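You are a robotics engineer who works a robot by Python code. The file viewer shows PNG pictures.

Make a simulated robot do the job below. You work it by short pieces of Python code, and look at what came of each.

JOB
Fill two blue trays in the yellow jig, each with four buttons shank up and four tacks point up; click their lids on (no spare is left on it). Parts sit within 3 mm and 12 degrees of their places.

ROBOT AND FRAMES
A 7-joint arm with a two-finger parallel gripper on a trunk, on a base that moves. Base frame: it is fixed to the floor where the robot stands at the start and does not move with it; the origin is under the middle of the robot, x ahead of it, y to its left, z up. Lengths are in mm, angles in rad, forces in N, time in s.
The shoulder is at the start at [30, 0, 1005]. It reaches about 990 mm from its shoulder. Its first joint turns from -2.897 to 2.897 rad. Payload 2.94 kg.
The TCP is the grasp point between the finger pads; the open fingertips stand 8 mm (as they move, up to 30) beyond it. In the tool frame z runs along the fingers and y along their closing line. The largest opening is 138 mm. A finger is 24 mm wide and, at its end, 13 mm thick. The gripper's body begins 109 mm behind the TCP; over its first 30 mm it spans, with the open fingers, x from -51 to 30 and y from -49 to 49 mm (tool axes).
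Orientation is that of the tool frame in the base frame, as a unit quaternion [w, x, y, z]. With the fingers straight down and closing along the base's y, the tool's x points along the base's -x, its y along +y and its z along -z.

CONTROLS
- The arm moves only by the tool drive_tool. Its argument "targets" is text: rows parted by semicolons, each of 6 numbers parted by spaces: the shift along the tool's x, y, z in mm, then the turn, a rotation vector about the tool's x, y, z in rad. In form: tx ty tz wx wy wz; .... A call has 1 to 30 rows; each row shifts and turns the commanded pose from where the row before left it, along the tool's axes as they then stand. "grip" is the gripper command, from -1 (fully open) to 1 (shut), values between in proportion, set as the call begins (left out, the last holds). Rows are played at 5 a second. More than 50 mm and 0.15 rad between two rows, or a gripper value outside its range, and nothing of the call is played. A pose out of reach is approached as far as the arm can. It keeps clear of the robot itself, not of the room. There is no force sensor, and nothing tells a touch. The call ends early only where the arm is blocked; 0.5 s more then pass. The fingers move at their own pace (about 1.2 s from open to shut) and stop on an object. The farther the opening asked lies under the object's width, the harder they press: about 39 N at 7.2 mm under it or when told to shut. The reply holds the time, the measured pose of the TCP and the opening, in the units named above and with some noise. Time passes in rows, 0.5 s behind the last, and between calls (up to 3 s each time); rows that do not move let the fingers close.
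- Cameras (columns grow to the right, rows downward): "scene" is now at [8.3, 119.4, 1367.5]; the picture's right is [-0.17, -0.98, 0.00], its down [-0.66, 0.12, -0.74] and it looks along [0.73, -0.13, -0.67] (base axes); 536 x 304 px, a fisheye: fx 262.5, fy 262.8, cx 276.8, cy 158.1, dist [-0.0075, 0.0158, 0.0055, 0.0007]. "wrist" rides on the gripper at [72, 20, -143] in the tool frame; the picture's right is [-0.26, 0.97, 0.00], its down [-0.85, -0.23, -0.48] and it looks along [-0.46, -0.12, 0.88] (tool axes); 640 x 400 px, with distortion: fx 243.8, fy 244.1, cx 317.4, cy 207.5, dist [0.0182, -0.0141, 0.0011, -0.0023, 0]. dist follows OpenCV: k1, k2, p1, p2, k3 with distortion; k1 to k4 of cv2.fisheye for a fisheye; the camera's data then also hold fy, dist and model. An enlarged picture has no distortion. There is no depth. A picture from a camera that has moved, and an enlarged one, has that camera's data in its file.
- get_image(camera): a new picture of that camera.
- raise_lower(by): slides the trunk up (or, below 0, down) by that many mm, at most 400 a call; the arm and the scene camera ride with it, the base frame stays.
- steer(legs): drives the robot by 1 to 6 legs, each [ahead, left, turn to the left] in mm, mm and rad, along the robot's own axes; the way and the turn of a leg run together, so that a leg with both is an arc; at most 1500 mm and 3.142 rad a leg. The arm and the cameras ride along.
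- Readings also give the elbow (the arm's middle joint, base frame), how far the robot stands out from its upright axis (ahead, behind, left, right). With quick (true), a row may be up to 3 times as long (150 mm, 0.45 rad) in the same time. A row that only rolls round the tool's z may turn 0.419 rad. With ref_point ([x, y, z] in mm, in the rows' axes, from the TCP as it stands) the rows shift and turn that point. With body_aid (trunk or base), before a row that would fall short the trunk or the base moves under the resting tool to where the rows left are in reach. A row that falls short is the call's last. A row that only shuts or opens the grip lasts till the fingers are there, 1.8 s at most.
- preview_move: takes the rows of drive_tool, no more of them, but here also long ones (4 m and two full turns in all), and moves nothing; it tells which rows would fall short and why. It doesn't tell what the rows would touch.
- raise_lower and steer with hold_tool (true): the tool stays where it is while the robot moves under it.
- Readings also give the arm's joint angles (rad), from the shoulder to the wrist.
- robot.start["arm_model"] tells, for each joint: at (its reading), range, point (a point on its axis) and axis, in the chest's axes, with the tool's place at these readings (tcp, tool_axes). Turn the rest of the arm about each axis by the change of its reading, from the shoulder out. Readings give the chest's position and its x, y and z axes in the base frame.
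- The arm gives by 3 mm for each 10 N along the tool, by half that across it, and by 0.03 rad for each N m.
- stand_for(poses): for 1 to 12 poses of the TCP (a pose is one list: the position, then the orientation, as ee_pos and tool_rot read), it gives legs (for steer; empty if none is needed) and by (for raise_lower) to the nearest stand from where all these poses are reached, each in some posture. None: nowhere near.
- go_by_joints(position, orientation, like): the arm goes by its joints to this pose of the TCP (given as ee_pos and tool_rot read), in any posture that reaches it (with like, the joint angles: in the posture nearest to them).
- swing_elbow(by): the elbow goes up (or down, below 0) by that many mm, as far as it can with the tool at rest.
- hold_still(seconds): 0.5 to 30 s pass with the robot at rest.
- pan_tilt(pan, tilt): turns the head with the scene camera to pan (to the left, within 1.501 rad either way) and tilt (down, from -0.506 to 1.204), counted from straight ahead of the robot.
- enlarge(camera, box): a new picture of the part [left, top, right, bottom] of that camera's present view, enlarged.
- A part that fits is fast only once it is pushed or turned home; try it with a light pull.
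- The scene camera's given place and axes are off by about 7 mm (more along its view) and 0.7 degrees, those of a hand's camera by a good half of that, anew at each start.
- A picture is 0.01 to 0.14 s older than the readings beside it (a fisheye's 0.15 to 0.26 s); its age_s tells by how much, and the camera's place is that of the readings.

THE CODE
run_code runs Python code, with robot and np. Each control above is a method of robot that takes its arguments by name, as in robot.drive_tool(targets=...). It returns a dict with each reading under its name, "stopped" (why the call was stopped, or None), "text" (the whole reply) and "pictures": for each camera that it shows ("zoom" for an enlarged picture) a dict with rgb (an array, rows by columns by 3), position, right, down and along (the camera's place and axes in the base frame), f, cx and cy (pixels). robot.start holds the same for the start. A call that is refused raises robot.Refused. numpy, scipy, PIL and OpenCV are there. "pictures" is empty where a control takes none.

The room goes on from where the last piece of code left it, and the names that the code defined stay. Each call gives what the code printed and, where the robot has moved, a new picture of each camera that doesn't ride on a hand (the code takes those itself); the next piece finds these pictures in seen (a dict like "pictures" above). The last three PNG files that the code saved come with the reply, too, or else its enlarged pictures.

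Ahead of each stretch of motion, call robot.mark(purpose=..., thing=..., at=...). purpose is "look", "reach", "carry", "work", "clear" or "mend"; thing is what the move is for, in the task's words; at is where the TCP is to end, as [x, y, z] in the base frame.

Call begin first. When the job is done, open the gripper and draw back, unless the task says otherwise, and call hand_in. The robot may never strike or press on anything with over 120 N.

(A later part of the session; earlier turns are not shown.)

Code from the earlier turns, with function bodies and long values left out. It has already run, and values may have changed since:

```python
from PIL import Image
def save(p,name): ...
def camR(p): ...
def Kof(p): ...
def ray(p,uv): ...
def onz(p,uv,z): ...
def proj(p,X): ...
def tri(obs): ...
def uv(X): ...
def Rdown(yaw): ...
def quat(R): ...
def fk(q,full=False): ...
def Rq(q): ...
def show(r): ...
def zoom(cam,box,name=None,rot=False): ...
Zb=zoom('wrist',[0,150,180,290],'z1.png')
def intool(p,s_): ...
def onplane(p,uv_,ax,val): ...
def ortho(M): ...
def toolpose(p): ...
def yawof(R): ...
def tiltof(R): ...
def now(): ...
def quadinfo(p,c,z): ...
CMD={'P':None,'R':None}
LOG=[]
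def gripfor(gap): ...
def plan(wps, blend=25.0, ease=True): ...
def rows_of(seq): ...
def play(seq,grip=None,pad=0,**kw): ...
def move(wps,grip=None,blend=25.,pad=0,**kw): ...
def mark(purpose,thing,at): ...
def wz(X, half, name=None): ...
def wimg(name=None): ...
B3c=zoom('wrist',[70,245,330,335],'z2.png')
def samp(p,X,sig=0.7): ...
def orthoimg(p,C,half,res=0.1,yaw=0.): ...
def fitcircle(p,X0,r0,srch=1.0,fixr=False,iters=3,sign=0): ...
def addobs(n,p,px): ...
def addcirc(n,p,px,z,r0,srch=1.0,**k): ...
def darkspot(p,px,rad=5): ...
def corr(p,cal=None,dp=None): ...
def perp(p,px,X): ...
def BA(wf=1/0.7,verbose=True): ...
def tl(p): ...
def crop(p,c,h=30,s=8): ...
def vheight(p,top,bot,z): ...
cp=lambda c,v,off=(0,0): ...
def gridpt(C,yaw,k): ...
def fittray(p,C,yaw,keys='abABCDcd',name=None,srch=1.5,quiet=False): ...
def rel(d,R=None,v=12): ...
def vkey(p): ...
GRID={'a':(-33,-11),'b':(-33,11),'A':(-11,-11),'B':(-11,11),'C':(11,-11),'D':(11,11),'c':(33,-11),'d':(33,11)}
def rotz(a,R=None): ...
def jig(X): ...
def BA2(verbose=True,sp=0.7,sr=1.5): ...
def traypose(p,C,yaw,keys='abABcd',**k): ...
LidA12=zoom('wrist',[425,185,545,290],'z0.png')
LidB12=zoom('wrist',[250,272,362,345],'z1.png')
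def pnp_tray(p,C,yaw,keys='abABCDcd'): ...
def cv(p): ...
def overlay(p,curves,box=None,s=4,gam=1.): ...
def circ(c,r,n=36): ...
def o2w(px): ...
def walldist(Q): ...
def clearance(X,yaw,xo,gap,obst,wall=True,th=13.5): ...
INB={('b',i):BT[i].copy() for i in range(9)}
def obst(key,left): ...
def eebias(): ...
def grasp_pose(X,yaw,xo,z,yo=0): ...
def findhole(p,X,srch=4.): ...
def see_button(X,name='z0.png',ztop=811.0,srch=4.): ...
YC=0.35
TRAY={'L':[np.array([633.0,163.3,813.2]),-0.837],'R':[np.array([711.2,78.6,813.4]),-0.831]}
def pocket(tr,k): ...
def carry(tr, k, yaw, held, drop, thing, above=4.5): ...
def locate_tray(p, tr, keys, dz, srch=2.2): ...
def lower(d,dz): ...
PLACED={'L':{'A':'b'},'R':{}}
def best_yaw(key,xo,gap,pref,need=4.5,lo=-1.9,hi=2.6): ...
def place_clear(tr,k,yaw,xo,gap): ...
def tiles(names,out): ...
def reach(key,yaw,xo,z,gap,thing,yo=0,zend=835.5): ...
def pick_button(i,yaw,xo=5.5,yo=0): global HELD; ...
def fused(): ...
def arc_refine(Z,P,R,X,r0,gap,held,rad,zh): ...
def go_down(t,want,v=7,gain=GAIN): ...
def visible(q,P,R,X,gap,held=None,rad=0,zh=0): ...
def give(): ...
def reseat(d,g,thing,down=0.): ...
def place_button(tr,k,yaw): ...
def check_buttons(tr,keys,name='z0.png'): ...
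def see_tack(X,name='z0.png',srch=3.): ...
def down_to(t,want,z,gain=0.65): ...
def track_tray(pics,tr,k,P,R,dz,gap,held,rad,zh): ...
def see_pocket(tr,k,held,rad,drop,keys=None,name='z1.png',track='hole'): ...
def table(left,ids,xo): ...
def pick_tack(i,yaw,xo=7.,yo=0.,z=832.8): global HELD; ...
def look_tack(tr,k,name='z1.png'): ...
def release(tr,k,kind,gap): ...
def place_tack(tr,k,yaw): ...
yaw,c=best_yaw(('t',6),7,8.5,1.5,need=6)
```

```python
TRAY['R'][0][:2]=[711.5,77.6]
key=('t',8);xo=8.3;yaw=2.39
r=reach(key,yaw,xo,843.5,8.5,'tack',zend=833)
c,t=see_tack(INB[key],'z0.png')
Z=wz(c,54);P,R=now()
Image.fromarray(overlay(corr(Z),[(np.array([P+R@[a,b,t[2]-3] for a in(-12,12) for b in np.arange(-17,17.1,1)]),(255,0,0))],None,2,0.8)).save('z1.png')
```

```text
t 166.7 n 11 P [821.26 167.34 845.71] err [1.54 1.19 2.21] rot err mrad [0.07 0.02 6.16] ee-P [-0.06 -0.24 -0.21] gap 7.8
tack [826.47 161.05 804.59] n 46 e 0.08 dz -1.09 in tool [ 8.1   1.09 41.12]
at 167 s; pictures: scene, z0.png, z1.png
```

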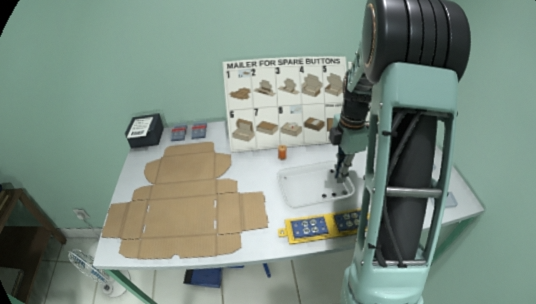

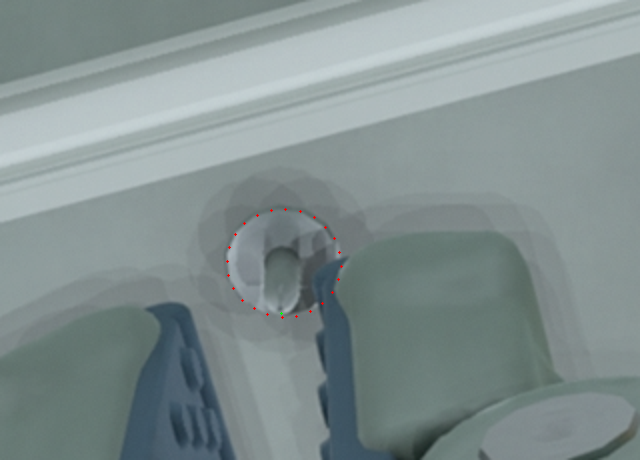

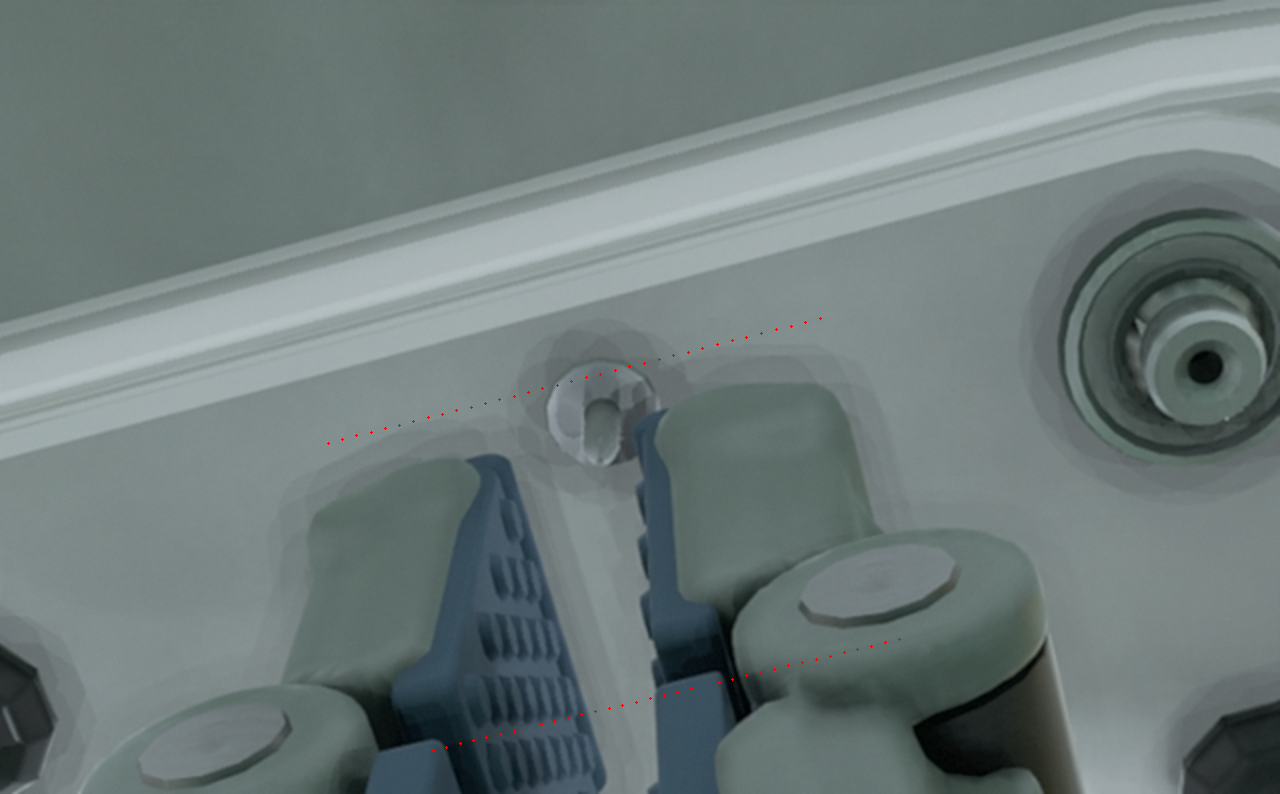

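```python
Image.open('z0.png').save('/tmp/im/a.png')
xo=7.4
r=down_to(t,(xo,YC),832.6)
c,t=see_tack(c,'/tmp/im/b.png',2.4);assert abs(t[0]-xo)<2 and t[0]<9.8 and abs(t[1]-YC)<2.2,'off at the grasp'
r=play([],grip=1.0,pad=1);assert 0.6<r['finger_gap']<3,'gap'
HELD=np.array([t[0],YC,t[2]+0.1]);del INB[key]
print([round(place_clear('R','b',y_,HELD[0],8.5),1) for y_ in (1.5,1.6,1.7,2.0,2.3)])
place_tack('R','b',1.6)
```

```text
t 167.6 n 3 P [820.69 165.83 832.9 ] err [0.96 0.34 0.3 ] rot err mrad [-0.5   0.9   6.89] ee-P [-0.59  1.17  0.6 ] gap 7.8
tack [826.65 160.16 803.43] n 36 e 0.09 dz 0.07 in tool [ 8.24  0.1  29.47]
t 168.4 n 1 P [820.61 165.75 832.91] err [0.88 0.26 0.31] rot err mrad [-0.38  0.75  6.89] ee-P [-0.61  1.15  0.59] gap 1.4
[np.float64(6.9), np.float64(8.4), np.float64(7.0), np.float64(2.5), np.float64(2.3)]
place clearance 8.4
t 170.7 n 10 P [698.2  115.96 846.92] err [ 0.87 -0.4   0.75] rot err mrad [0.27 0.16 3.72] ee-P [-1.7   1.54 -0.22] gap 1.4
tray R [713.32  76.59 814.43] yaw -0.8279 dz vis 0.60 n 250 inl 217 med 0.07
pocket - underside [ 0.98  0.61 -2.32] in tool [-0.58 -1.    2.32]
t 171.5 n 3 P [700.06 117.45 842.06] err [2.04 0.66 1.49] rot err mrad [-0.62 -0.09  4.73] ee-P [-0.16  1.25  0.04] gap 1.4
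tray R [712.98  76.83 814.23] yaw -0.8314 dz vis 0.16 n 241 inl 213 med 0.06
pocket - underside [-1.12 -0.56  2.34] in tool [ 0.52  1.14 -2.34]
z give 1.13
Traceback (most recent call last):
  File "code89", line 9, in <module>
    place_tack('R','b',1.6)
    ~~~~~~~~~~^^^^^^^^^^^^^
  File "code82", line 13, in place_tack
    assert np.hypot(d[0],d[1])<0.9 and give()<1.6 and d[2]>1.1,'not seated'
           ^^^^^^^^^^^^^^^^^^^^^^^^^^^^^^^^^^^^^^^^^^^^^^^^^^^
AssertionError: not seated
at 171 s; pictures: scene, c.png, d.png, z0.png
```

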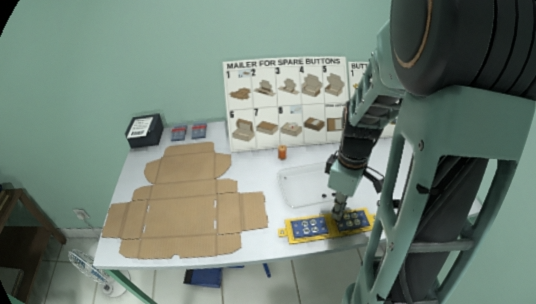

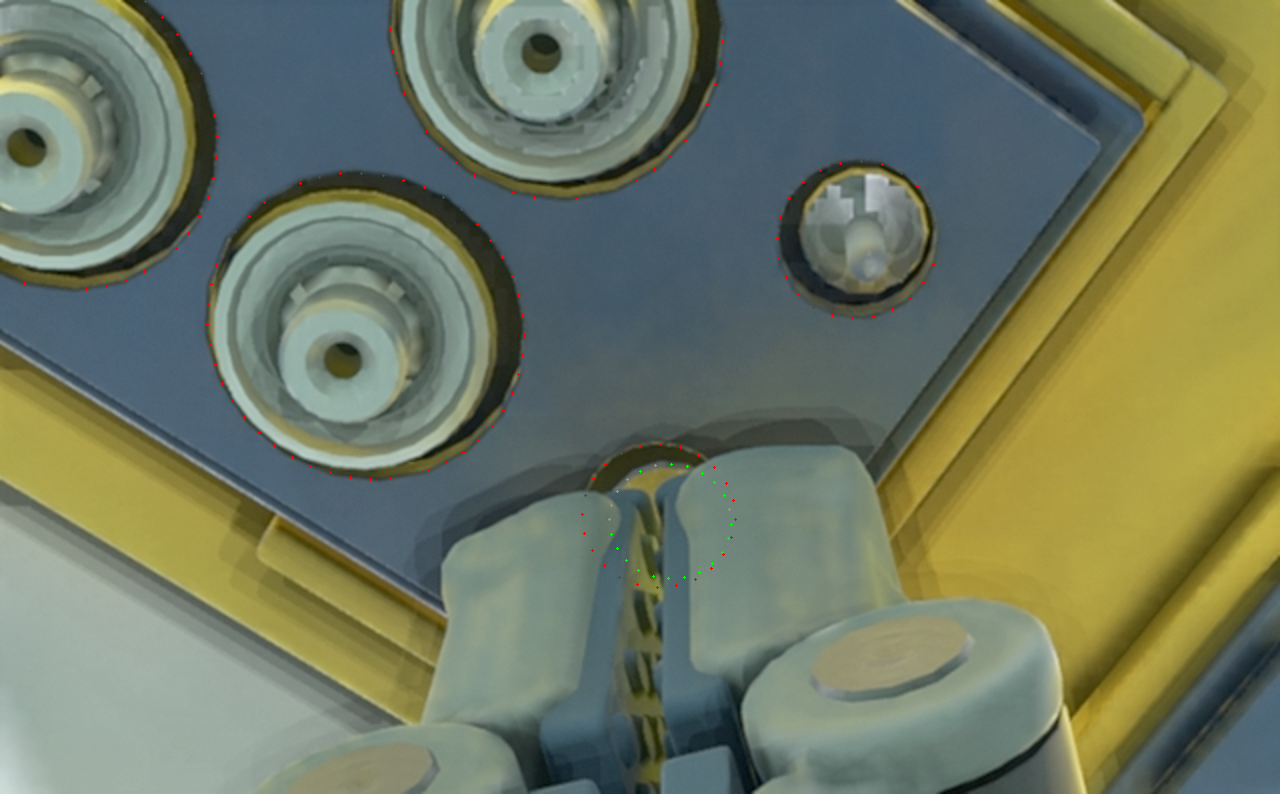

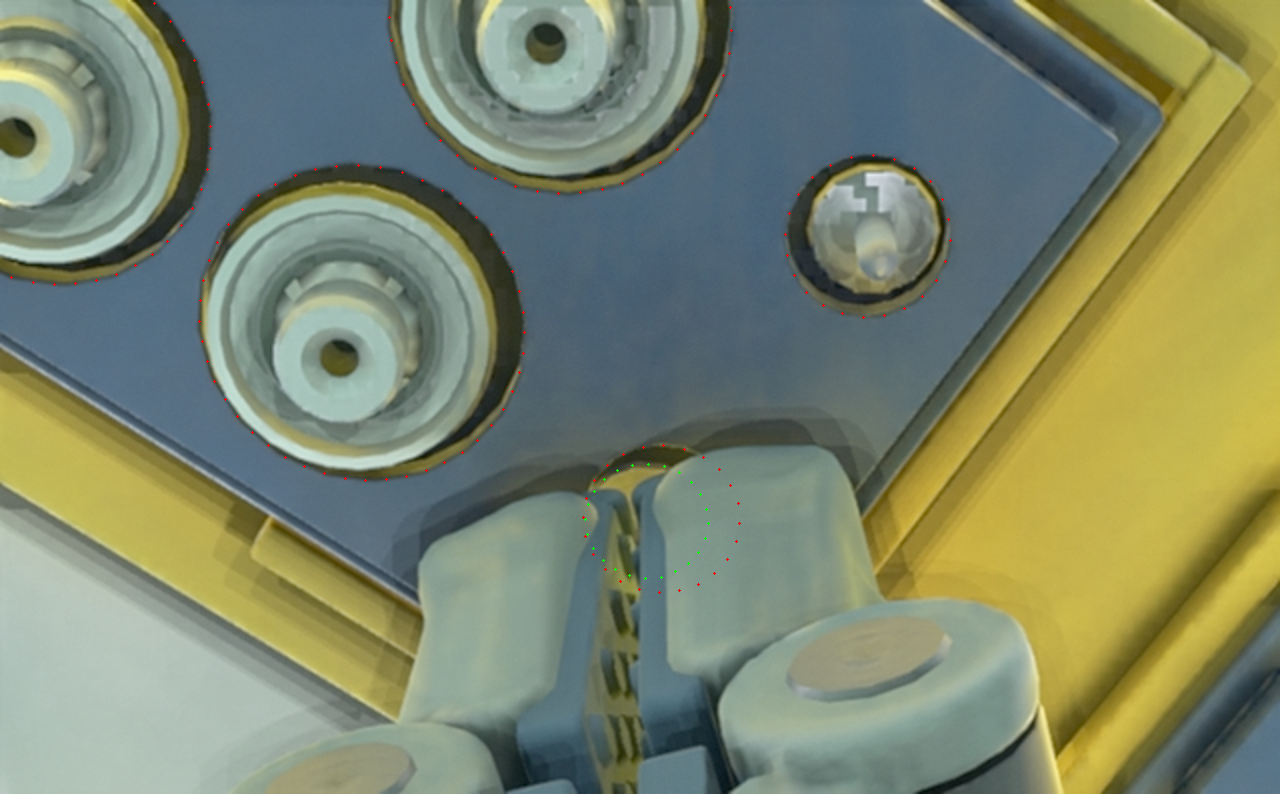

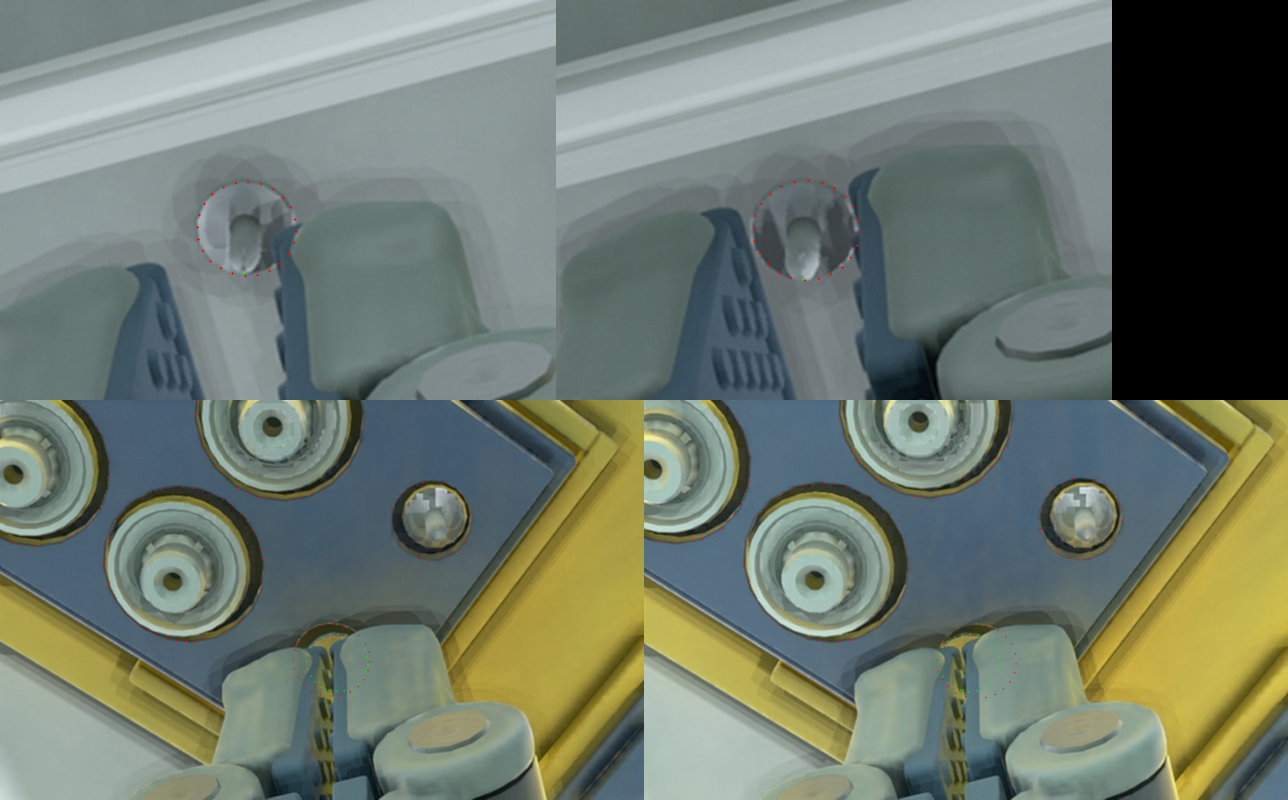

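```python
mark('clear','tack',[CMD['P'][0],CMD['P'][1],880])
r=play([(CMD['P']+[-0.3,-0.15,0],CMD['R'])],grip=gripfor(8.5),pad=1);PLACED['R']['b']='t'
look_tack('R','b')
Wr=wimg('w.png');ZR=wz(TRAY['R'][0],75,'z0.png')
```

```text
t 172.4 n 2 P [697.47 117.57 842.68] err [-0.25  0.93  2.11] rot err mrad [-0.38 -0.4   3.86] ee-P [ 0.73  0.03 -0.48] gap 8.0
tray R [711.07  77.56 814.52] yaw -0.8298 dz vis -0.02 n 243 inl 209 med 0.06
tack - pocket, in tool [ 0.31 -0.92] e 0.05
at 172 s; pictures: scene, z1.png, w.png, z0.png
```

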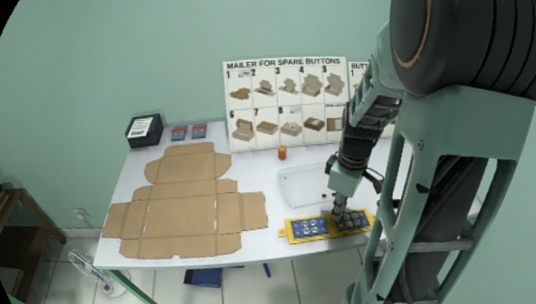

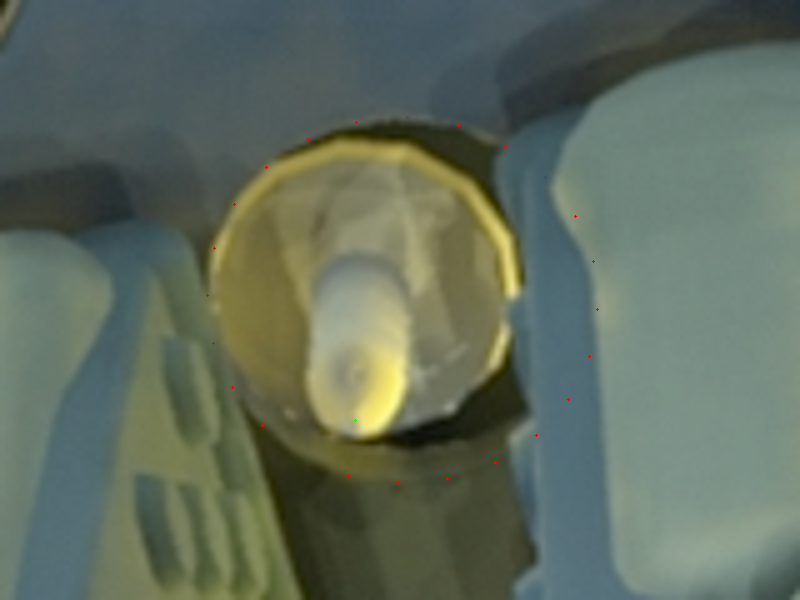

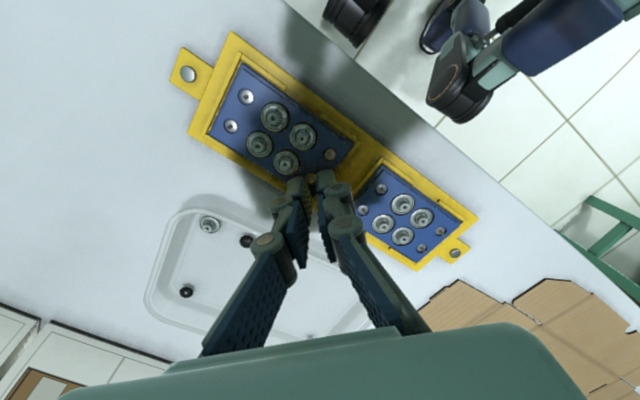

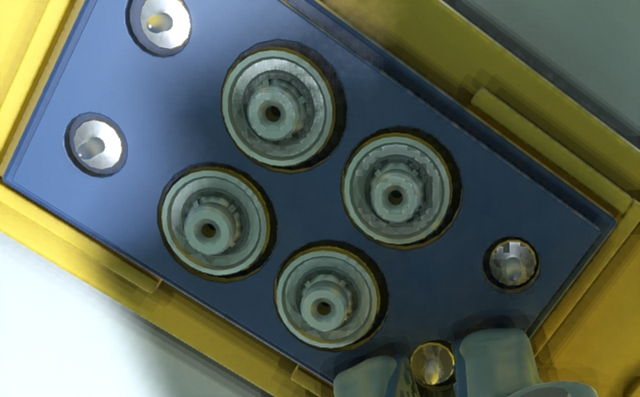

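```python
def check_tray(tr,name,half=60):
    P,R,dz=fused();Z=wz(TRAY[tr][0],half);C,yaw=track_tray([Z],tr,'A',P,R,dz,LOG[-1]['r']['finger_gap'],None,0,0);cur=[]
    for a in GRID:
        X=gridpt(C,yaw,a);cur.append((circ(X,9.88 if a.isupper() else 4.93,24),(255,0,0)));cur.append((np.array([X+[0,0,6.1 if a.isupper() else 7.9]]),(0,255,0)))
    Image.fromarray(overlay(corr(Z),cur,None,2,0.8)).save(name)
check_tray('L','z0.png',64)
ZTAB=801.3
q=corr(LidB12);b=onz(q,[(293,45),(102,156),(559,286)],ZTAB);print(b,np.linalg.norm(b[1]-b[0]),np.linalg.norm(b[2]-b[0]),np.arctan2(*(b[2]-b[0])[1::-1]),np.arctan2(*(b[1]-b[0])[1::-1]),(b[1]+b[2])/2)
def vup(p,bot,top):
    q=corr(p);X=onz(q,bot,ZTAB);hs=np.arange(0,30,0.05);d=np.linalg.norm(proj(q,X+np.c_[0*hs,0*hs,hs])-np.array(top),axis=1);return hs[d.argmin()],d.min()
print(vup(LidB12,(102,156),(87,218)),vup(LidB12,(293,45),(288,105)),vup(LidA12,(380,23),(429,53)))
q=corr(LidA12);a=onz(q,[(380,23),(137,171)],ZTAB);print(a,np.arctan2(*(a[1]-a[0])[1::-1]))
a=onz(q,[(429,53),(511,202),(178,378)],ZTAB+15);print(a,np.linalg.norm(a[1]-a[0]),np.arctan2(*(a[1]-a[2])[1::-1]))
q=corr(Zb);print(onz(q,[(104,195),(190,294),(40,205)],ZTAB),onz(q,[(17,214),(110,314),(172,305)],ZTAB+15))
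q=corr(B3c);print(onz(q,[(101,175),(179,215)],ZTAB),onz(q,[(36,260),(110,294)],ZTAB+15))
```

```text
tray L [633.46 161.99 814.93] yaw -0.8318 dz vis 0.58 n 233 inl 189 med 0.09
[[ 931.25 -108.16  801.3 ]
 [ 890.03 -136.84  801.3 ]
 [ 983.17 -181.59  801.3 ]] 50.21620472224686 89.93187823629361 -0.955311580529546 -2.5335969671989513 [ 936.6  -159.21  801.3 ]
(np.float64(14.8), np.float64(0.6502550527679625)) (np.float64(14.8), np.float64(0.03385703344518675)) (np.float64(15.4), np.float64(0.8975511736249362))
[[1108.59  -14.06  801.3 ]
 [1061.71  -51.52  801.3 ]] -2.467522181356194
[[1108.98  -14.1   816.3 ]
 [1140.35  -53.72  816.3 ]
 [1075.74 -106.13  816.3 ]] 50.531346536205376 0.6815320136925991
[[1037.26  -69.1   801.3 ]
 [1105.86  -14.68  801.3 ]
 [1069.11 -108.01  801.3 ]] [[1065.39 -105.98  816.3 ]
 [1135.29  -52.75  816.3 ]
 [1102.65  -13.27  816.3 ]]
[[ 888.48 -137.45  801.3 ]
 [ 931.5  -107.75  801.3 ]] [[ 937.56 -206.35  816.3 ]
 [ 979.12 -178.44  816.3 ]]
at 172 s; pictures: z0.png
```

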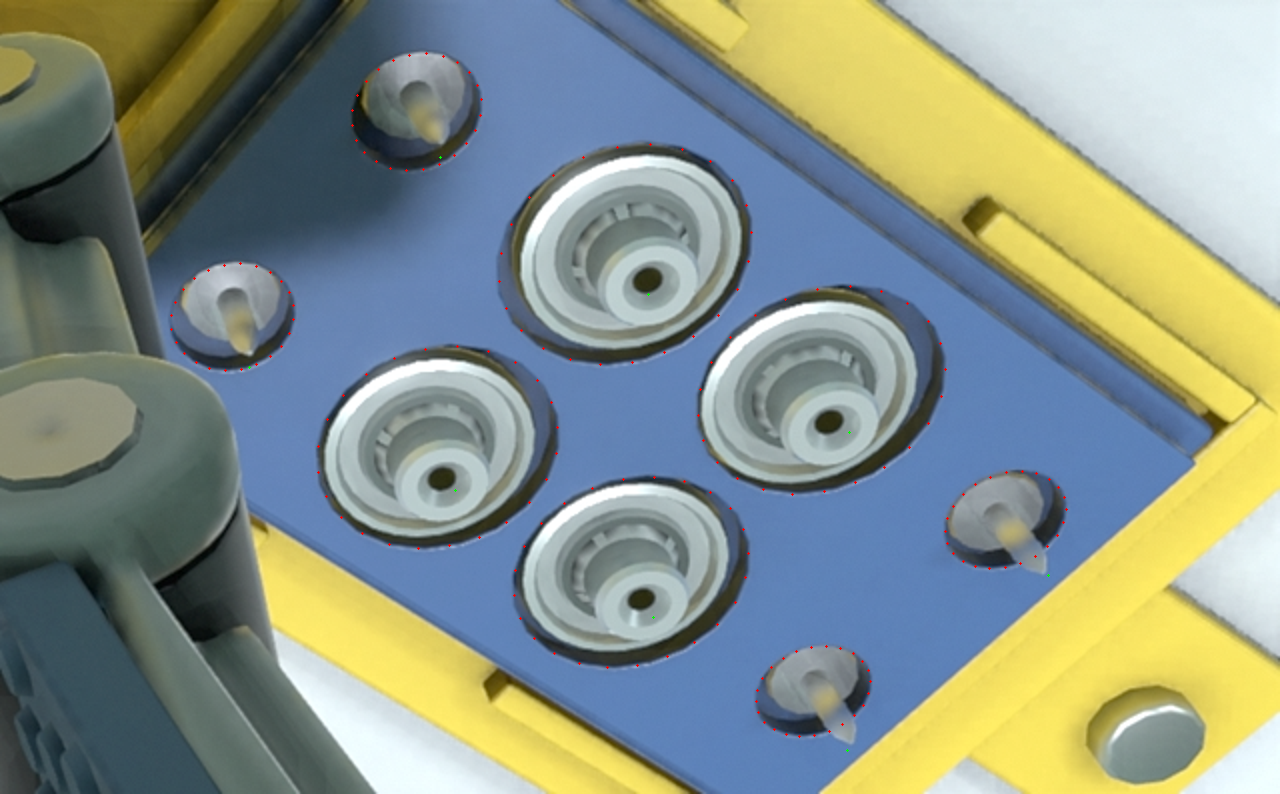

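```python
e=np.vstack([onz(corr(LidB12),[(0,305),(160,396)],ZTAB),onz(corr(LidA12),[(640,348),(545,396)],ZTAB)]);print(e)
LB=np.array([935.5,-157.8,ZTAB]);YB=-0.958+np.pi
n=np.cross(e[2]-e[0],[0,0,1]);n/=np.linalg.norm(n);cam=LB+Rdown(YB)@[115,20,0];print('lid to table end',(e[0]-LB)@n,'camera',(e[0]-cam)@n)
LA=np.array([1087,-60.3,ZTAB]);print('lidA to table end',(e[0]-LA)@n)
```

```text
[[ 860.58 -182.51  801.3 ]
 [ 891.54 -216.61  801.3 ]
 [1209.49 -116.59  801.3 ]
 [1190.82 -134.03  801.3 ]]
lid to table end 10.371412821302288 camera -102.61298023409798
lidA to table end 78.05264078374293
at 172 s; pictures: none, as the robot has not moved
```

```python
p=CMD['P'];r=move([((p[0],p[1],858),CMD['R'],12)])
mark('reach','lid',[LB[0],LB[1],835])
r=move([((p[0]+25,p[1]-25,876),CMD['R'],35),((LB[0],LB[1]-1,876),Rdown(YB),46),((LB[0],LB[1]-1,852),Rdown(YB),15)],grip=gripfor(68),blend=20)
print(r['joint angles'])
LB1=wz(LB+[0,0,8],100,'z0.png');wimg('w.png')
```

```text
t 173.4 n 3 P [699.68 116.1  859.7 ] err [ 1.96 -0.54  1.7 ] rot err mrad [-0.08 -0.21  3.34] ee-P [-0.38  2.1   1.2 ] gap 8.0
t 176.1 n 11 P [ 937.45 -155.63  854.14] err [1.95 3.17 2.14] rot err mrad [-0.17  2.07  4.36] ee-P [-1.35 -0.17 -0.34] gap 68.2
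[0.784, 0.641, -0.305, 1.492, 0.208, 1.042, -2.543]
at 176 s; pictures: scene, z0.png, w.png
```

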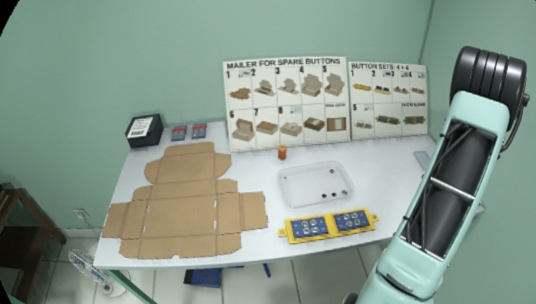

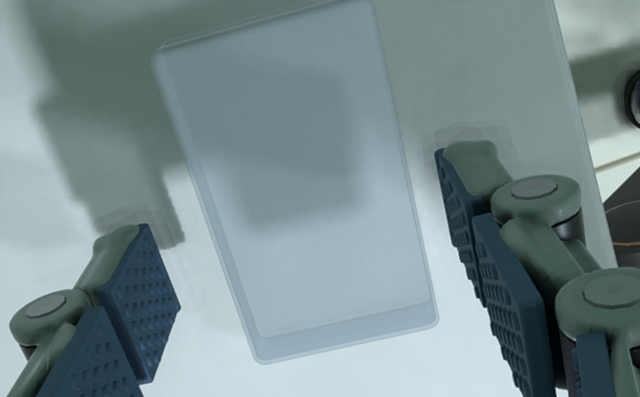

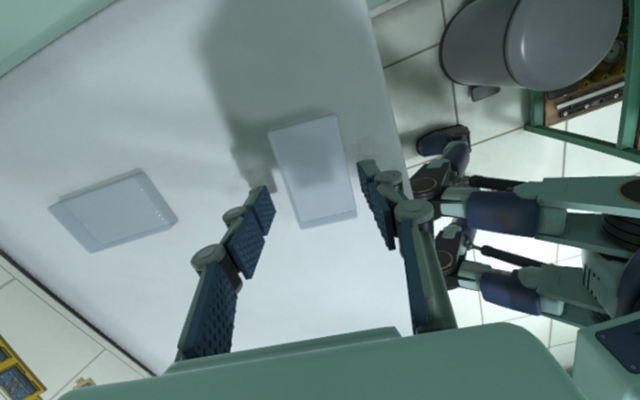

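```python
zoom('scene',[345,55,435,140],'z2.png')
LA2=zoom('wrist',[35,155,195,265])
LBn=zoom('wrist',[255,100,361,166]);LBf=zoom('wrist',[280,180,386,246])
def enh(a):
    a=np.asarray(a,float);lo,hi=np.percentile(a,12),np.percentile(a,99.5);return (np.clip((a-lo)/(hi-lo),0,1)*255).astype(np.uint8)
Image.fromarray(np.vstack([enh(LBn['rgb']),enh(LBf['rgb'])])).resize((960,1191),Image.BICUBIC).save('z0.png')
Image.fromarray(enh(LA2['rgb'])).resize((1280,794),Image.BICUBIC).save('z1.png')
```

```text
at 176 s; pictures: z2.png, z0.png, z1.png
```

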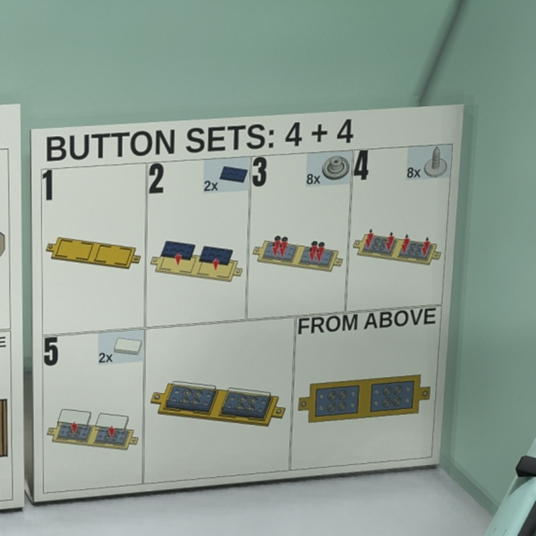

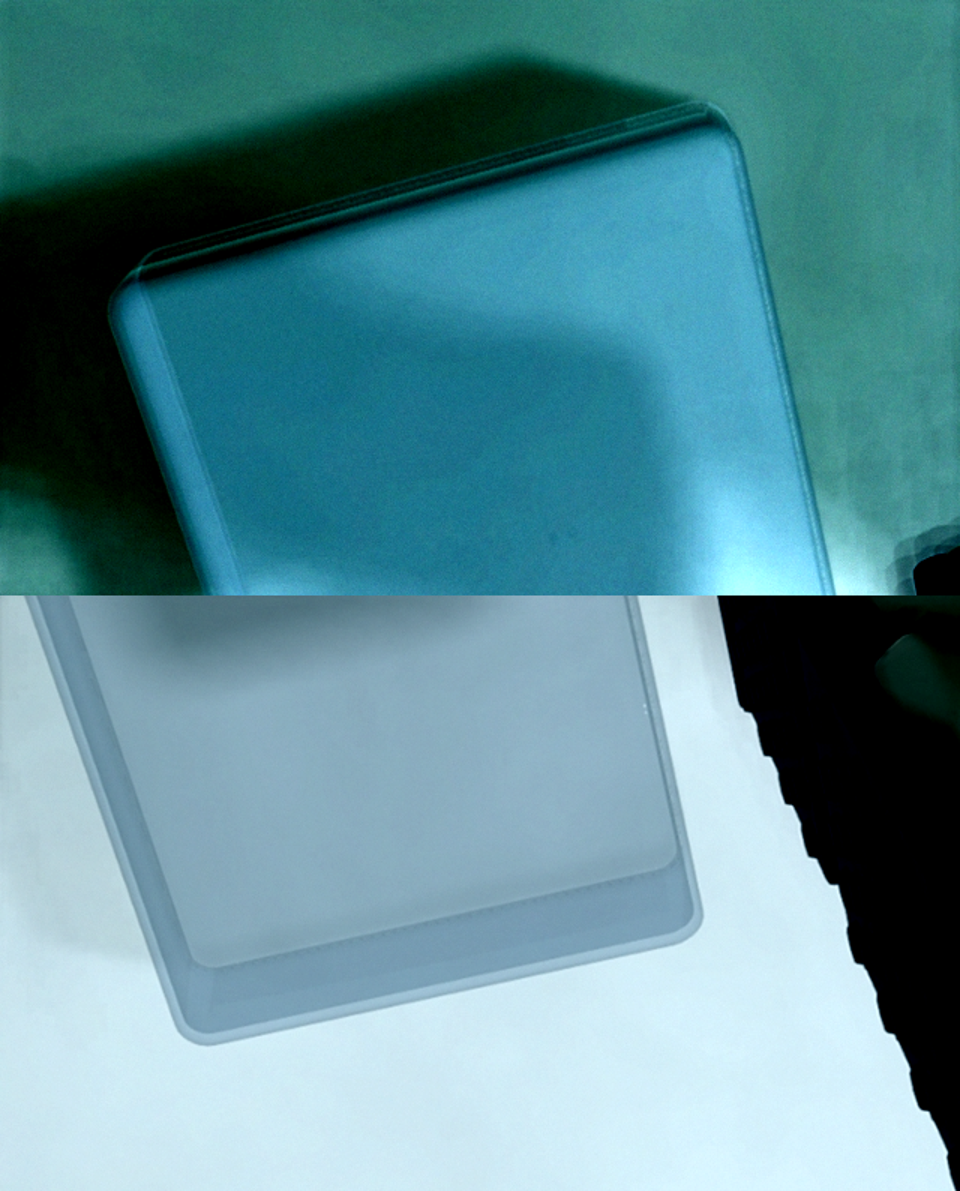

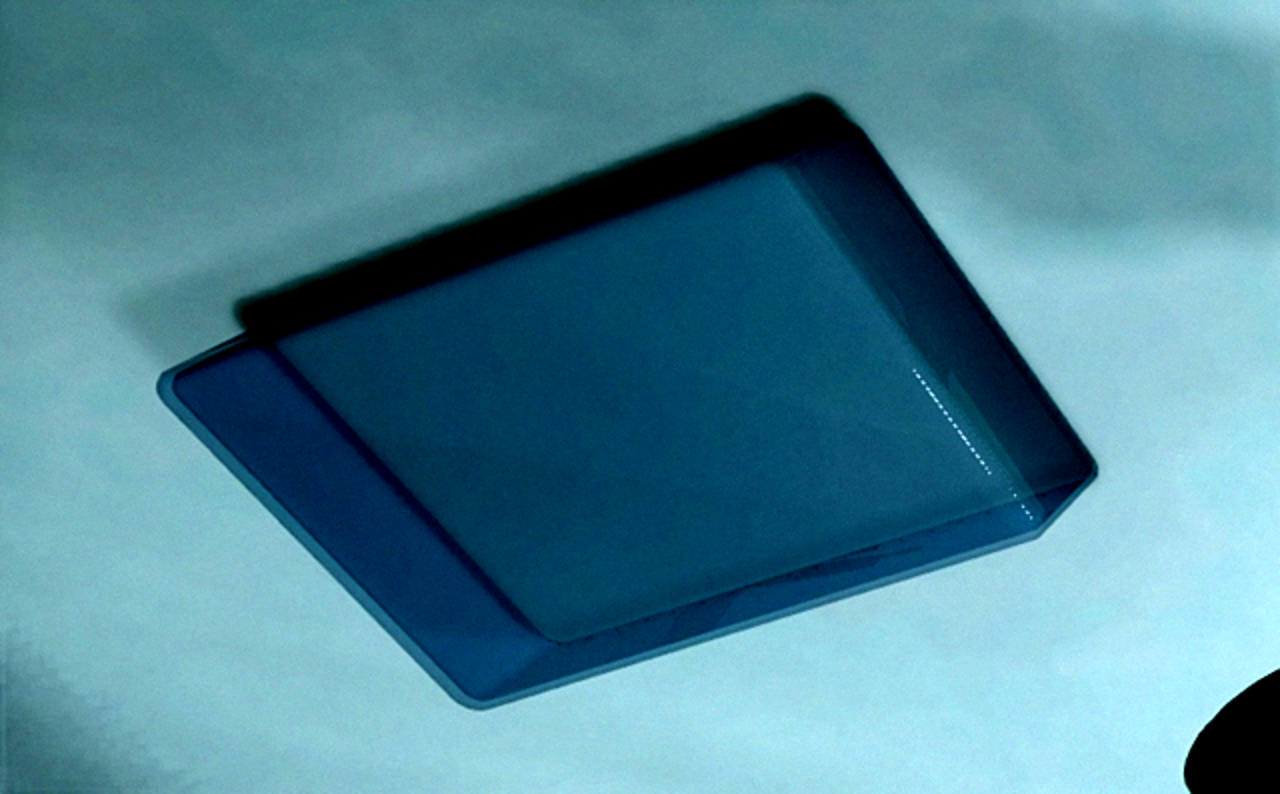

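```python
def edge_profile(q,P,R,axis,v0,z,span,srch=3.,name=None):
    # colour profile across a straight edge, in the tool frame; returns positions and per-station edge positions
    s=np.arange(-srch,srch+.001,0.04);w=np.linspace(span[0],span[1],41);Xt=np.zeros((41,len(s),3));Xt[...,axis]=v0+s[None,:];Xt[...,1-axis]=w[:,None];Xt[...,2]=z
    I=samp(q,Xt@R.T+P);return v0+s,w,I
def fit_edge(q,P,R,axis,v0,z,span,srch=3.,slopes=np.arange(-0.05,0.051,0.002),npk=3):
    s,w,I=edge_profile(q,P,R,axis,v0,z,span,srch);G=np.nan_to_num(np.gradient(np.log(I+15),axis=1));best=None
    for m in slopes:
        A=np.mean([[np.interp(s+m*wi,s,G[i,:,k]) for k in range(3)] for i,wi in enumerate(w)],0);g=np.linalg.norm(A,axis=0)
        if best is None or g.max()>best[0]: best=(g.max(),m,g,A.sum(0))
    _,m,g,sg=best;pk=[i for i in range(1,len(g)-1) if g[i]>g[i-1] and g[i]>=g[i+1]];pk=sorted(pk,key=lambda i:-g[i])[:npk]
    return m,[(round(float(s[i]),2),round(float(g[i]*np.sign(sg[i])*1000),1)) for i in sorted(pk)]
P,R,dz=fused();zb=P[2]+dz-ZTAB;zt=zb-15;print('table in tool',zb,'lid centre guess',R.T@(LB-P))
qn,qf,qa=corr(LBn),corr(LBf),corr(LB1)
print('near bottom',fit_edge(qn,P,R,0,44,zb,(-18,18),4,npk=5))
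print('far top',fit_edge(qf,P,R,0,-44,zt+0.4,(-18,18),4))
print('far inner bottom',fit_edge(qf,P,R,0,-43,zb,(-18,18),3.5))
print('left top',fit_edge(qa,P,R,1,-26,zt+0.6,(-38,30),5))
print('right top',fit_edge(qa,P,R,1,26,zt+0.8,(-38,30),5))
print('left inner bottom',fit_edge(qa,P,R,1,-24,zb,(-38,30),4))
```

```text
table in tool 51.73278891477969 lid centre guess [ 0.7   2.75 52.84]
near bottom (np.float64(-0.003999999999999962), [(45.2, -16.0), (46.08, 17.8), (46.44, -27.2), (47.24, 12.0), (47.52, -14.5)])
far top (np.float64(4.163336342344337e-17), [(-47.44, 0.2), (-45.12, -0.2), (-40.32, 0.6)])
far inner bottom (np.float64(-0.003999999999999962), [(-44.94, -1.5), (-40.5, -2.0), (-39.74, 11.9)])
left top (np.float64(0.006000000000000047), [(-29.96, 8.8), (-23.48, -13.5), (-22.4, -9.9)])
right top (np.float64(0.006000000000000047), [(27.32, -7.3), (27.76, 4.8), (28.6, 16.1)])
left inner bottom (np.float64(0.008000000000000049), [(-27.12, -11.2), (-25.96, -8.4), (-23.0, 6.3)])
at 176 s; pictures: none, as the robot has not moved
```

```python
def rect(C,R,hx,hy,z,n=24):
    a=np.linspace(-hx,hx,n);b=np.linspace(-hy,hy,n*2//3)
    pts=[(x_,s*hy) for x_ in a for s in(-1,1)]+[(s*hx,y_) for y_ in b for s in(-1,1)]
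    return np.array([C+R@[x_,y_,z] for x_,y_ in pts])
Cl=P+R@[2.5,2.55,0]
cur=[(rect(Cl,R,44,26,zb),(255,0,0)),(rect(Cl,R,44,26,zb-15),(0,255,0))]
Image.fromarray(np.vstack([overlay(qn,cur,None,2),overlay(qf,cur,None,2)])).save('z0.png')
```

```text
at 176 s; pictures: z0.png
```

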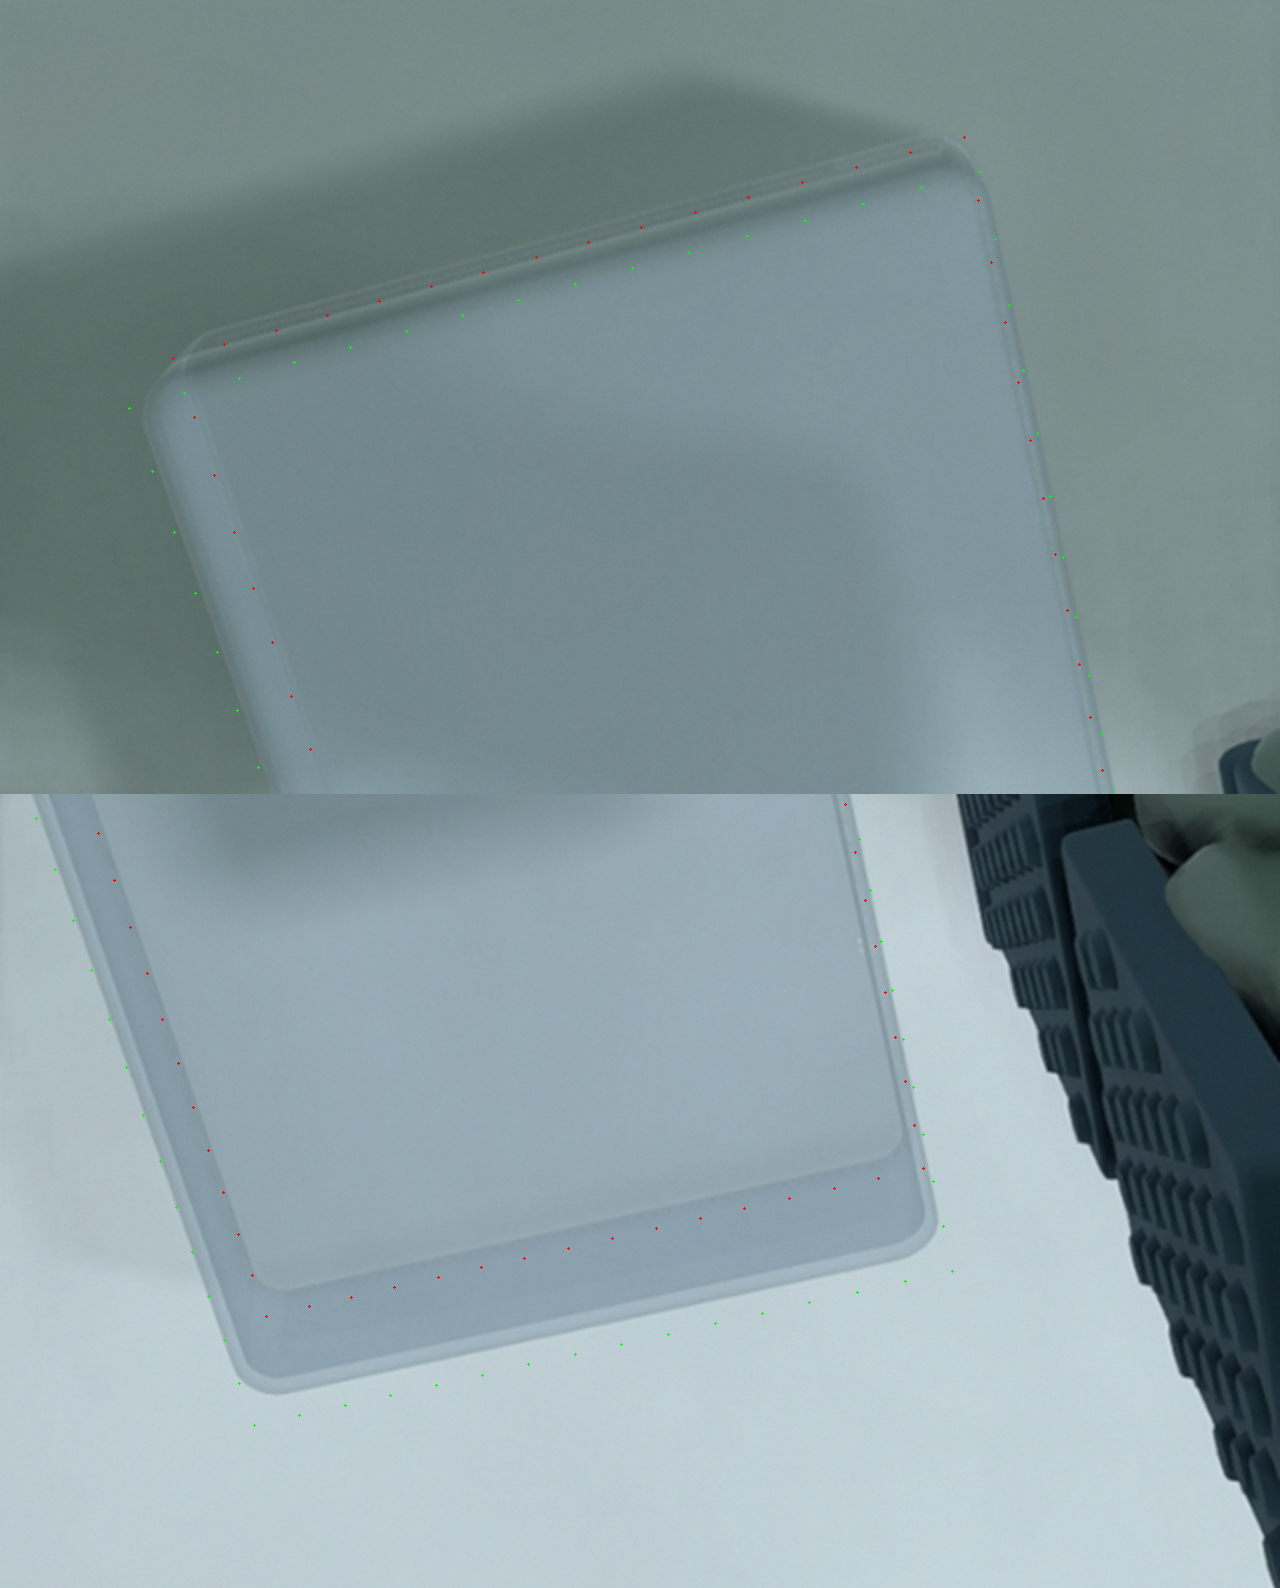

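```python
r_=CMD['R'];d=r_@np.array([3.3*0.85,1.9*0.75,0]);d[2]=834.4-CMD['P'][2]
r=move([rel(d*[1,1,0.45],rotz(-0.003),v=9),rel(d,rotz(-0.003),v=8)],blend=3)
r=play([],grip=gripfor(43),pad=1)
def lid_edges(zb,cx=0.,name='z0.png',verbose=True):
    P,R=now();n=wz(P+R@[cx+40,0,zb],56);f=wz(P+R@[cx-36,0,zb],54);qn,qf=corr(n),corr(f)
    a=fit_edge(qn,P,R,0,cx+44,zb,(-18,18),3,np.arange(-0.02,0.021,0.002),5);b=fit_edge(qf,P,R,0,cx-43,zb,(-16,16),3,np.arange(-0.02,0.021,0.002),3)
    print('near',a,'\nfar inner',b)
    Cl=P+R@[cx,YC,0];cur=[(rect(Cl,R,44,26,zb),(255,0,0))]
    Image.fromarray(np.vstack([overlay(qn,cur,(0,60,640,300),2,0.8),overlay(qf,cur,(0,60,640,340),2,0.8)])).save(name)
    return n,f
P,R,dz=fused();ZB=P[2]+dz-ZTAB;print('zb',ZB)
Ln,Lf=lid_edges(ZB)
wz(P+R@[0,0,ZB],115,'z1.png')
```

```text
t 177.3 n 4 P [ 937.67 -160.57  835.2 ] err [1.72 1.35 0.8 ] rot err mrad [-0.11  0.2   5.15] ee-P [-0.77  0.27  0.6 ] gap 68.2
t 178.0 n 1 P [ 937.03 -160.99  834.57] err [1.08 0.92 0.17] rot err mrad [-0.12 -0.89 -1.99] ee-P [-0.03  0.69  1.13] gap 53.1
zb 33.592594241015945
near (np.float64(0.003999999999999979), [(41.16, -14.7), (42.32, 15.0), (42.68, -27.0), (43.36, -33.2), (43.68, 39.0)]) 
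far inner (np.float64(0.003999999999999979), [(-44.0, -2.0), (-43.56, 12.5), (-43.04, -2.4)])
at 178 s; pictures: scene, z0.png, z1.png
```

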